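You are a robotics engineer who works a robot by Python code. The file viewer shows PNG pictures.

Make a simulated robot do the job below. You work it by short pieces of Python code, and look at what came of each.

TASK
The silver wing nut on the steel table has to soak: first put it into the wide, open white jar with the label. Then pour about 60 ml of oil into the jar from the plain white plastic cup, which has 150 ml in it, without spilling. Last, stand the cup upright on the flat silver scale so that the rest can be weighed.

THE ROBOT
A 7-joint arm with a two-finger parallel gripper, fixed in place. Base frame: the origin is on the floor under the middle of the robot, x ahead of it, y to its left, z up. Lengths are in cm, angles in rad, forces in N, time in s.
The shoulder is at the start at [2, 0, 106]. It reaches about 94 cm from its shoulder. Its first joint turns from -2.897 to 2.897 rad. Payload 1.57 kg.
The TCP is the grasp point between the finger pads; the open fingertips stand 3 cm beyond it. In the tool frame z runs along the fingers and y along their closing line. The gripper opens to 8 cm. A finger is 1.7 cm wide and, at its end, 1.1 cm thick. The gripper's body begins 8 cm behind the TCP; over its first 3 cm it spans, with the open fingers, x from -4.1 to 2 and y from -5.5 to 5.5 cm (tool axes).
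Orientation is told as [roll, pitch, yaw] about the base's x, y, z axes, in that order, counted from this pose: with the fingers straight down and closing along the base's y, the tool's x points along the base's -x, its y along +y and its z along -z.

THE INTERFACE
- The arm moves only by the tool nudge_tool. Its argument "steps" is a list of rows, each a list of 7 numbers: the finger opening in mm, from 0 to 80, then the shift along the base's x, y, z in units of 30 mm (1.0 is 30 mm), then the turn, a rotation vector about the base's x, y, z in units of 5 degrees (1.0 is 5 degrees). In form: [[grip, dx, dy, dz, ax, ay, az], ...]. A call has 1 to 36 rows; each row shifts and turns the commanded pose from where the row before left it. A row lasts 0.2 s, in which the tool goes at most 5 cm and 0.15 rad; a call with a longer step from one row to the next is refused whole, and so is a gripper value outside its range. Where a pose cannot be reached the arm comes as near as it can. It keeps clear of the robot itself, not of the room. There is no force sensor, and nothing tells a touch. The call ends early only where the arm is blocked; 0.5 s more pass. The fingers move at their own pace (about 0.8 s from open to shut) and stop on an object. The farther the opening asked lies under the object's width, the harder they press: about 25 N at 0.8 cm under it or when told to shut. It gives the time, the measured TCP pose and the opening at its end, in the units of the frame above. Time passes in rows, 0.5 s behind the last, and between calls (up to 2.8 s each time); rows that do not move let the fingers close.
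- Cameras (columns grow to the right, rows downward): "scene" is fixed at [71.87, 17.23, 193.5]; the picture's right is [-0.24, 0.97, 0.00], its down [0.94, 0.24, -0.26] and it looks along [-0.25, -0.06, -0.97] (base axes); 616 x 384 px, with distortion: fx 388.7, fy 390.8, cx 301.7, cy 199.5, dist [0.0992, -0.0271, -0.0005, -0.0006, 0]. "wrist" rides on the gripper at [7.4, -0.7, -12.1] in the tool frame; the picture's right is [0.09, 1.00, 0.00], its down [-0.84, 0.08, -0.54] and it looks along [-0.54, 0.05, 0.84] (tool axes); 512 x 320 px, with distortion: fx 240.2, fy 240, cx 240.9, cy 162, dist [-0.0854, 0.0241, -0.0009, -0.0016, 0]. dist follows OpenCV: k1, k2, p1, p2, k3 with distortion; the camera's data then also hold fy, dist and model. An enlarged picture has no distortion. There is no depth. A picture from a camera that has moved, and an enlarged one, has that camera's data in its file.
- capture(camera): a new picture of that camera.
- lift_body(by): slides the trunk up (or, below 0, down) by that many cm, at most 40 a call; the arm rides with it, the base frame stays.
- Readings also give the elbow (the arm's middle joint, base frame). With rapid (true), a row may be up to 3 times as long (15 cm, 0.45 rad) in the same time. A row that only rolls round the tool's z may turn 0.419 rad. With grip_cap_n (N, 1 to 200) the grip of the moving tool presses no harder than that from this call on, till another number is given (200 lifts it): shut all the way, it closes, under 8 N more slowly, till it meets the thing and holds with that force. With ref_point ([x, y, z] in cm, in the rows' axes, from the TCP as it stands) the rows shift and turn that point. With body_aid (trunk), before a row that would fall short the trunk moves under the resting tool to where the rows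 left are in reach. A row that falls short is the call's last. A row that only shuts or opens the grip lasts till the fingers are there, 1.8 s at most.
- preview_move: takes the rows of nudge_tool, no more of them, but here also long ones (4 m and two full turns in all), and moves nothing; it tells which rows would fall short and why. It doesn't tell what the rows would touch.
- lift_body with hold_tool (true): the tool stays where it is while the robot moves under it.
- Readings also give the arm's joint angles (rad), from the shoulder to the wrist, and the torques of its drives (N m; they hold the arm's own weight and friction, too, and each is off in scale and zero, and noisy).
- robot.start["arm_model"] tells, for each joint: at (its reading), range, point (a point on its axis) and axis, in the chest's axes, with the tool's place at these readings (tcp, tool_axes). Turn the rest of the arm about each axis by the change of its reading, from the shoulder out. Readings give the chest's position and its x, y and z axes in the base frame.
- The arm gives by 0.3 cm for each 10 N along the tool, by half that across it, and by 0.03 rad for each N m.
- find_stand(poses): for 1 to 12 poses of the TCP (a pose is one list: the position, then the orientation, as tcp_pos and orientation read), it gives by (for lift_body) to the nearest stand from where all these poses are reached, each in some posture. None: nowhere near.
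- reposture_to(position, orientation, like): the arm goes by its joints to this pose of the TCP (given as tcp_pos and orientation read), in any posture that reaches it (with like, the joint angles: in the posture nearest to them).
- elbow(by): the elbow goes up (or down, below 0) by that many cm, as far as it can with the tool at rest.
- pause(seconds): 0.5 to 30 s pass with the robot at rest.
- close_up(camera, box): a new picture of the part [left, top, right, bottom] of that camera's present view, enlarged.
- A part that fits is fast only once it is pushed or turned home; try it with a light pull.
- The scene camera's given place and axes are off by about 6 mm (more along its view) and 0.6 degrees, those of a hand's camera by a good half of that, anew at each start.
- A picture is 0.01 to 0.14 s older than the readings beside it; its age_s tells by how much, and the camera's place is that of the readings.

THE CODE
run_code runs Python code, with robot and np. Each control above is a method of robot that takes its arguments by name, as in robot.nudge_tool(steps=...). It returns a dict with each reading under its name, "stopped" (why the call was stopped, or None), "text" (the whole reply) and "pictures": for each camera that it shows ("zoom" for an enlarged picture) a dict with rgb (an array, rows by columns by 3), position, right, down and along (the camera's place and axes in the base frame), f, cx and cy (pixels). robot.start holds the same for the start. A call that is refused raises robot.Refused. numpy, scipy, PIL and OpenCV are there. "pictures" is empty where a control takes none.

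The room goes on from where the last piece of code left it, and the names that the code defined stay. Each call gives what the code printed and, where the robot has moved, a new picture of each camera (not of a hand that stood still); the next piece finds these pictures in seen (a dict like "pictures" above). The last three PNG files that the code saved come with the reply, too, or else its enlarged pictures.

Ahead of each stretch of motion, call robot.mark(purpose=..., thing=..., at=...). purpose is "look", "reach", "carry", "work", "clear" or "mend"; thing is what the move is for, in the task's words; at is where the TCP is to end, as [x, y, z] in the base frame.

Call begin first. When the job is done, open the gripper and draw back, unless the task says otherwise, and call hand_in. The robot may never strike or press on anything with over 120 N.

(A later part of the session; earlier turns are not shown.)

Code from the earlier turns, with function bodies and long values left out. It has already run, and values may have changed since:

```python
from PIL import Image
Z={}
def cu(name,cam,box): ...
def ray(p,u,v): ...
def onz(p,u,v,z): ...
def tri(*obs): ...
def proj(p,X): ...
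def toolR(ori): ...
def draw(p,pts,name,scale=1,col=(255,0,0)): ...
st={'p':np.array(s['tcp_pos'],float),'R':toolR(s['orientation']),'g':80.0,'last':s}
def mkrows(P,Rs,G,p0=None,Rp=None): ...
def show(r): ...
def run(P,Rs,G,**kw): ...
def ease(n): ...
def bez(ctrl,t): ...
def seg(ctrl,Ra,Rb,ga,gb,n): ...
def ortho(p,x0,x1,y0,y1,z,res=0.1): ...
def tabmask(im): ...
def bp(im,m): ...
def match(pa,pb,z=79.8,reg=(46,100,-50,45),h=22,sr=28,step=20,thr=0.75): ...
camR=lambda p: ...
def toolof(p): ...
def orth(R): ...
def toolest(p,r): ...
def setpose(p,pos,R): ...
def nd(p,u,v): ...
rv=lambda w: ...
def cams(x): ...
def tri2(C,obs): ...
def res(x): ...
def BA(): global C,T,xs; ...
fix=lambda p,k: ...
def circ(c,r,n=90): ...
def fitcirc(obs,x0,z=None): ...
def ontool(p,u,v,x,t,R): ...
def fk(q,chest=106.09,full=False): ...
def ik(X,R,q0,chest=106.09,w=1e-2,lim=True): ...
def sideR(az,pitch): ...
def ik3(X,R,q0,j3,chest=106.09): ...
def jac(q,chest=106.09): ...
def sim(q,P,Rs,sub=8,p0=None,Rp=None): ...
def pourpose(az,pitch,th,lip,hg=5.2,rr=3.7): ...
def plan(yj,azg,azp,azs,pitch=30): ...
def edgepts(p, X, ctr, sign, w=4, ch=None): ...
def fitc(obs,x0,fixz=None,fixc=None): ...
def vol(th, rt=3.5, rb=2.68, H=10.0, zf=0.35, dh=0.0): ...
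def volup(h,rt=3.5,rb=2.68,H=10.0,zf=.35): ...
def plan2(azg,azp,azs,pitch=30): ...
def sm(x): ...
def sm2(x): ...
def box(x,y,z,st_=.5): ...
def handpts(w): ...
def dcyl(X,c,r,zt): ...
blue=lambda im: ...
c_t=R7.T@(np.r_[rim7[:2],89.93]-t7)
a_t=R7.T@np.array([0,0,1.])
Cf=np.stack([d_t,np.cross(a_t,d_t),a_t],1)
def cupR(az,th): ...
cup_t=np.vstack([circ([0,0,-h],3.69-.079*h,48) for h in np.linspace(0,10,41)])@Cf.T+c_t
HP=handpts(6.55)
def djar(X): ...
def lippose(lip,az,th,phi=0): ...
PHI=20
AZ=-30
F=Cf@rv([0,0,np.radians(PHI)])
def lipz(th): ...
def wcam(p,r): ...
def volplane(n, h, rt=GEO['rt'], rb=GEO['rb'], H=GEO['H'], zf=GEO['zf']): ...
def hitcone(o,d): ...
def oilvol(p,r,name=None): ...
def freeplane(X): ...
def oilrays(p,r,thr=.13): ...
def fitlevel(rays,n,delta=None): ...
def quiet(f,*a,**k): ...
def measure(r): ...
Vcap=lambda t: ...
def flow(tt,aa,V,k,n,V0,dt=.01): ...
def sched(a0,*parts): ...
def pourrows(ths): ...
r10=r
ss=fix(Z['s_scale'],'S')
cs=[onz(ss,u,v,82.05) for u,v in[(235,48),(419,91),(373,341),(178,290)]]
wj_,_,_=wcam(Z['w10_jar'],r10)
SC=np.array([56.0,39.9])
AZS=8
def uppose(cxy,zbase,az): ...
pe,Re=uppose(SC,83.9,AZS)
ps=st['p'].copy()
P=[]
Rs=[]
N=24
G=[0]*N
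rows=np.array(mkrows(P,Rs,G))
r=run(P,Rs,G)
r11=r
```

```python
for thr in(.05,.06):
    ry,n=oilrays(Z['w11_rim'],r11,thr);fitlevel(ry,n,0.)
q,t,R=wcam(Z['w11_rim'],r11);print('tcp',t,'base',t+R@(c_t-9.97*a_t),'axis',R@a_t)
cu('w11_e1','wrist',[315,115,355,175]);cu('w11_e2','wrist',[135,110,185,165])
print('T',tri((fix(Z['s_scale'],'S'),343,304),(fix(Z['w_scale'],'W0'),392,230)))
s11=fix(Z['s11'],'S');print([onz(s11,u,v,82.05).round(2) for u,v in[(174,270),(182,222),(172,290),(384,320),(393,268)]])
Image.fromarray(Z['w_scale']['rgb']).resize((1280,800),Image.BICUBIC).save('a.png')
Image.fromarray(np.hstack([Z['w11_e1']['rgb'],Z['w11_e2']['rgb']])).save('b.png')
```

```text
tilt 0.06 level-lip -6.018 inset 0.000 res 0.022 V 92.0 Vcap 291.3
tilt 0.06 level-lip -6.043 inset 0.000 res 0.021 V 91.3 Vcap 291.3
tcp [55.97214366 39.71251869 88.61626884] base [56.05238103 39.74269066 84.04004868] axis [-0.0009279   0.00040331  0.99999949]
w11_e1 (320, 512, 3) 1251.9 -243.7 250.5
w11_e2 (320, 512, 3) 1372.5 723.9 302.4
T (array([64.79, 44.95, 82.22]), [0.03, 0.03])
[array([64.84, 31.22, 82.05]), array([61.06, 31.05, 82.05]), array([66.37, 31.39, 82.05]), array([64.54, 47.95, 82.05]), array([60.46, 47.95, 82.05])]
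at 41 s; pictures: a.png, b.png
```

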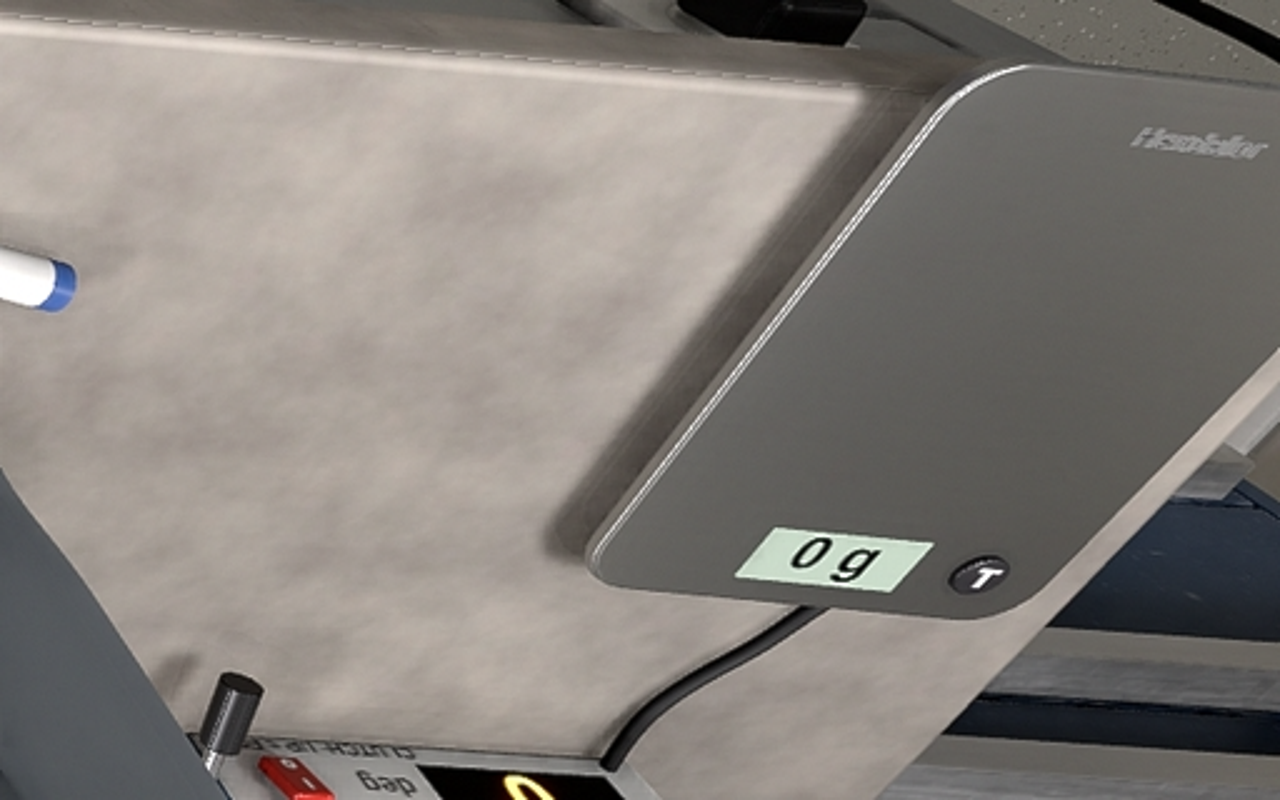

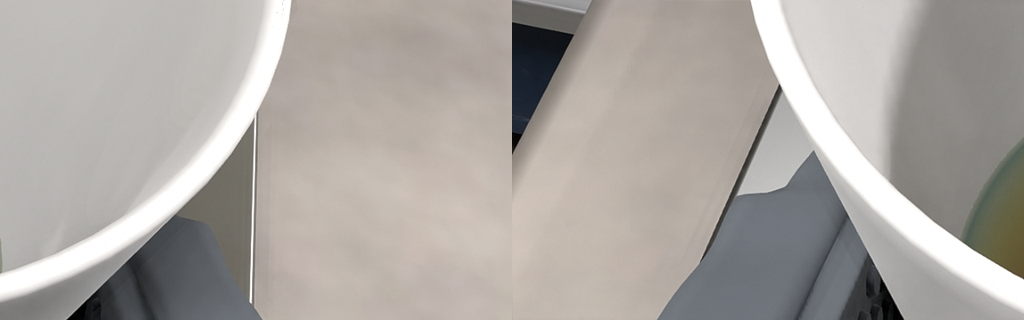

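```python
ws=fix(Z['w_scale'],'W0');zs=[]
for a,b in zip([(772,527),(932,542),(893,592),(735,577)],[(243,271),(319,290),(312,320),(236,301)]):
    X_,e=tri((ws,(a[0]+.5)/2.5-.5,(a[1]+.5)/2.5-.5),(s11,*b));print(X_,e);zs.append(X_[2])
e1=wcam(Z['w11_e1'],r11)[0];e2=wcam(Z['w11_e2'],r11)[0]
for z in(81.6,82,82.4): print(z,onz(e1,257,200,z).round(2),onz(e2,741-512,170,z).round(2))
print(np.mean(zs))
```

```text
[63.56 36.56 81.81] [0.01, 0.01]
[63.57 42.59 81.94] [0.04, 0.04]
[65.92 42.47 82.13] [0.01, 0.01]
[65.92 36.48 81.95] [0.05, 0.05]
81.6 [62.28 30.88 81.6 ] [59.76 48.07 81.6 ]
82 [62.01 31.05 82.  ] [59.54 47.89 82.  ]
82.4 [61.74 31.23 82.4 ] [59.33 47.72 82.4 ]
81.9575
at 41 s; pictures: none, as the robot has not moved
```

```python
P,Rs,G=seg([st['p'],st['p']-[0,0,1.98]],Re,Re,0,0,6)
r=run(P,Rs,G);r12=r
cu('s12','scene',[345,230,435,320]);cu('w12','wrist',[145,25,350,240])
```

```text
{'stopped': None, 'clock': 42.8, 'tcp_pos': [56.0, 39.65, 86.42], 'orientation': [-0.004, 1.047, -3.006], 'width': 6.54, 'joint angles': [-0.606, 0.901, 0.281, 1.737, -2.161, 0.833, -0.653], 'joint torques': [0.69, -19.33, 2.32, -6.42, -0.61, 1.17, -0.04], 'elbow': [26.45, 18.18, 125.75], 'trunk travel left (down, up)': [-7.5, 4.0]}
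err [ 0.08 -0.22 -0.08] [ 0.02 -0.08 -0.03]
s12 (385, 616, 3) 1687.6 -71.5 -130.4
w12 (320, 512, 3) 344.2 245.3 204.8
at 43 s; pictures: scene, wrist, 093_zoom.png, 094_zoom.png
```

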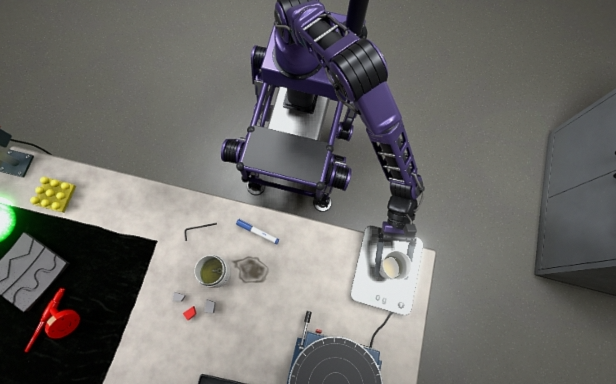

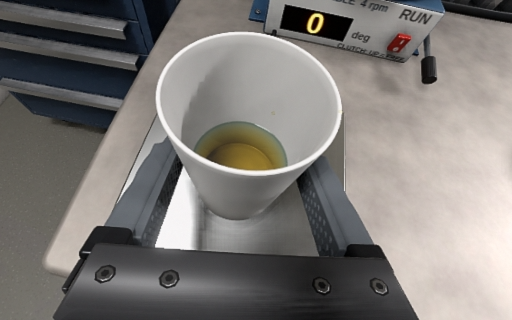

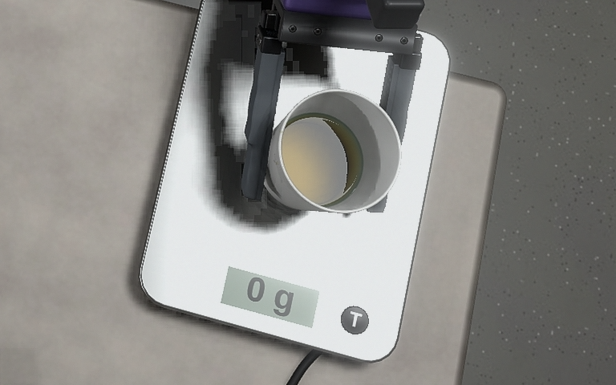

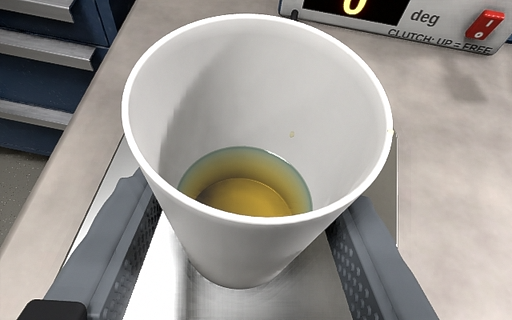

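```python
p=st['p']-[0,0,.15]
r=run([p,p],[Re,Re],[0,0]);r13=r
cu('s13','scene',[345,230,435,320]);cu('w13','wrist',[145,25,350,240])
```

```text
{'stopped': None, 'clock': 43.3, 'tcp_pos': [56.01, 39.66, 86.38], 'orientation': [-0.006, 1.047, -3.008], 'width': 6.55, 'joint angles': [-0.606, 0.902, 0.281, 1.735, -2.164, 0.834, -0.649], 'joint torques': [1.07, -17.96, 2.6, -5.21, -0.4, 0.74, 0.05], 'elbow': [26.47, 18.04, 125.62], 'trunk travel left (down, up)': [-7.5, 4.0]}
err [ 0.09 -0.21  0.03] [ 0.08 -0.07 -0.05]
s13 (385, 616, 3) 1687.6 -71.5 -130.4
w13 (320, 512, 3) 344.2 245.3 204.8
at 43 s; pictures: scene, wrist, 097_zoom.png, 098_zoom.png
```

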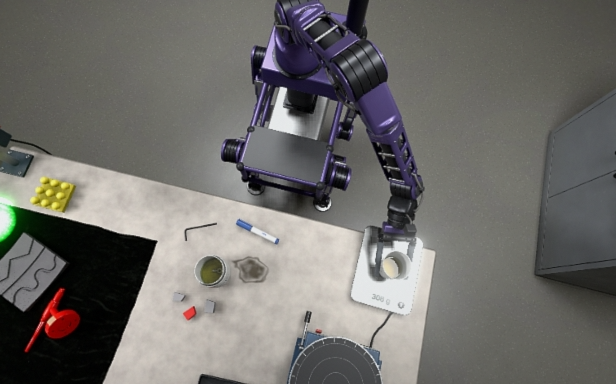

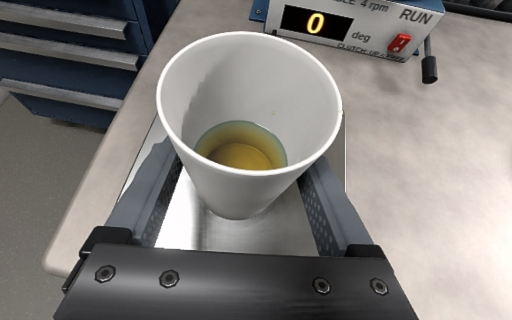

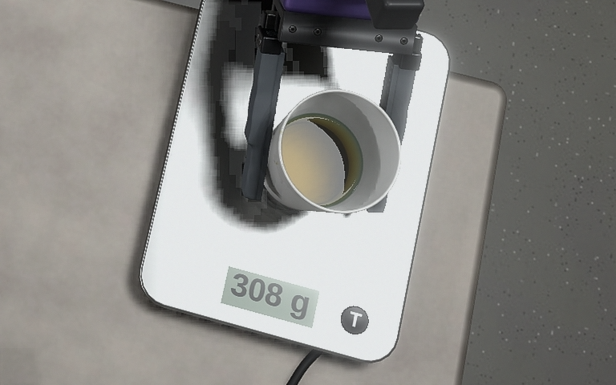

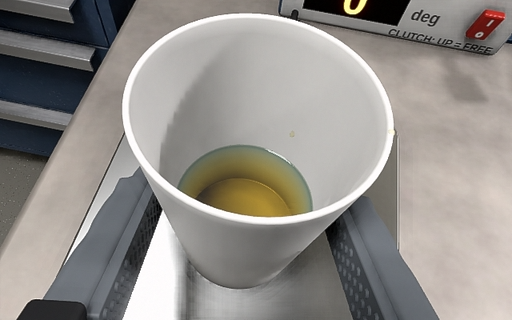

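```python
p=st['p'].copy();zt=Re[:,2];pend=p-13*zt+[0,0,2.5]
P,Rs,G=seg([p,p-8*zt,pend],Re,Re,80,80,9)
P=[p,p]+P;Rs=[Re,Re]+Rs;G=[80,80]+G
tx=robot.preview_move(steps=mkrows(P,Rs,G))['text'];print(tx,pend)
assert 'every row' in tx
robot.mark(purpose='clear',thing='plain white plastic cup',at=pend.round(1).tolist())
r=run(P,Rs,G);r14=r
cu('s14','scene',[345,220,435,320]);cu('s14b','scene',[160,200,330,384]);cu('s14c','scene',[172,245,252,295])
```

```text
every row is in reach [44.78715541 38.29061303 95.36409332]
{'stopped': None, 'clock': 46.1, 'tcp_pos': [44.87, 38.04, 95.57], 'orientation': [-0.008, 1.047, -3.008], 'width': 7.99, 'joint angles': [-0.675, 0.569, 0.363, 2.07, -1.97, 0.918, -0.66], 'joint torques': [1.25, -13.77, 1.96, -5.84, -0.39, 0.86, -0.08], 'elbow': [18.57, 15.01, 134.32], 'trunk travel left (down, up)': [-7.5, 4.0]}
err [ 0.08 -0.25  0.21] [ 0.13 -0.06  0.05]
s14 (385, 616, 3) 1519.4 -33.8 -79.1
s14b (385, 616, 3) 833.8 427.6 -1.1
s14c (385, 616, 3) 3014.0 995.8 -346.8
at 46 s; pictures: scene, wrist, 102_zoom.png, 103_zoom.png, 104_zoom.png
```

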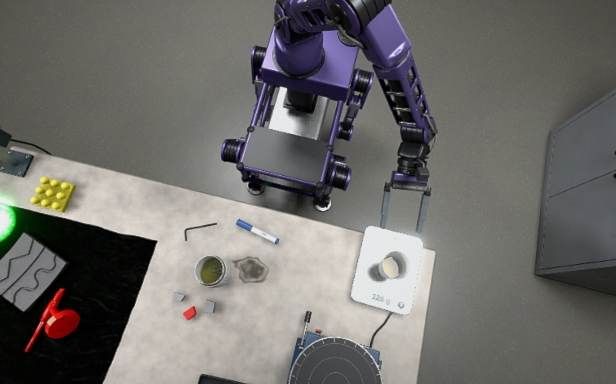

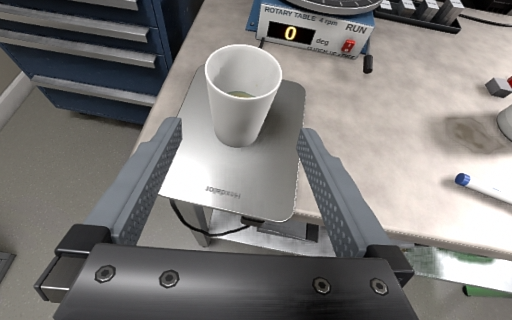

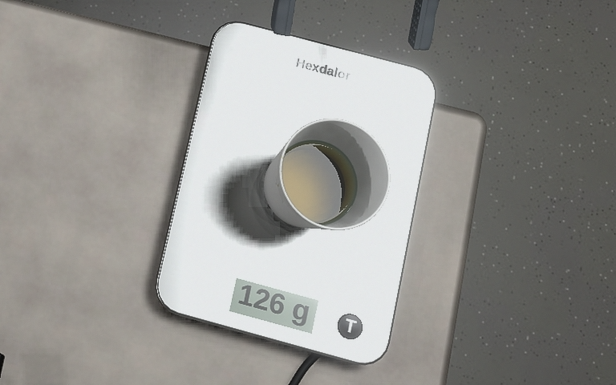

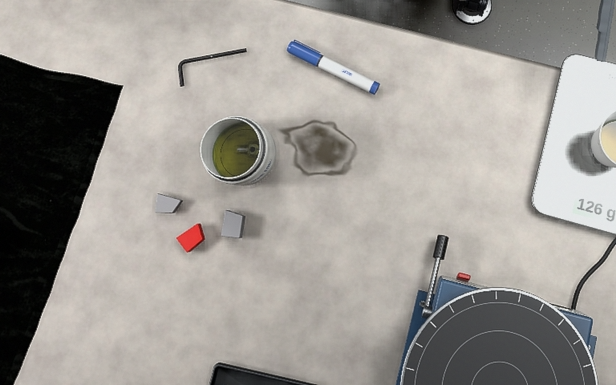

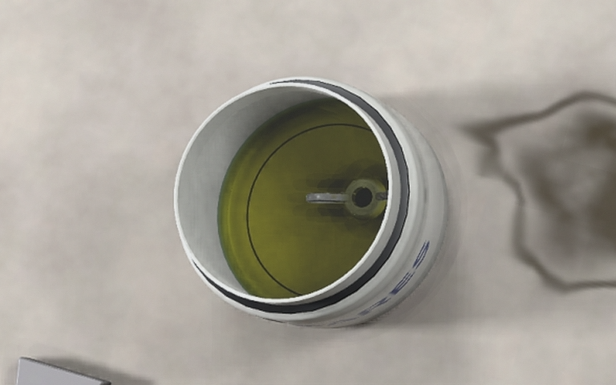

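Request:
hand_in()

```text
Handed in.
```

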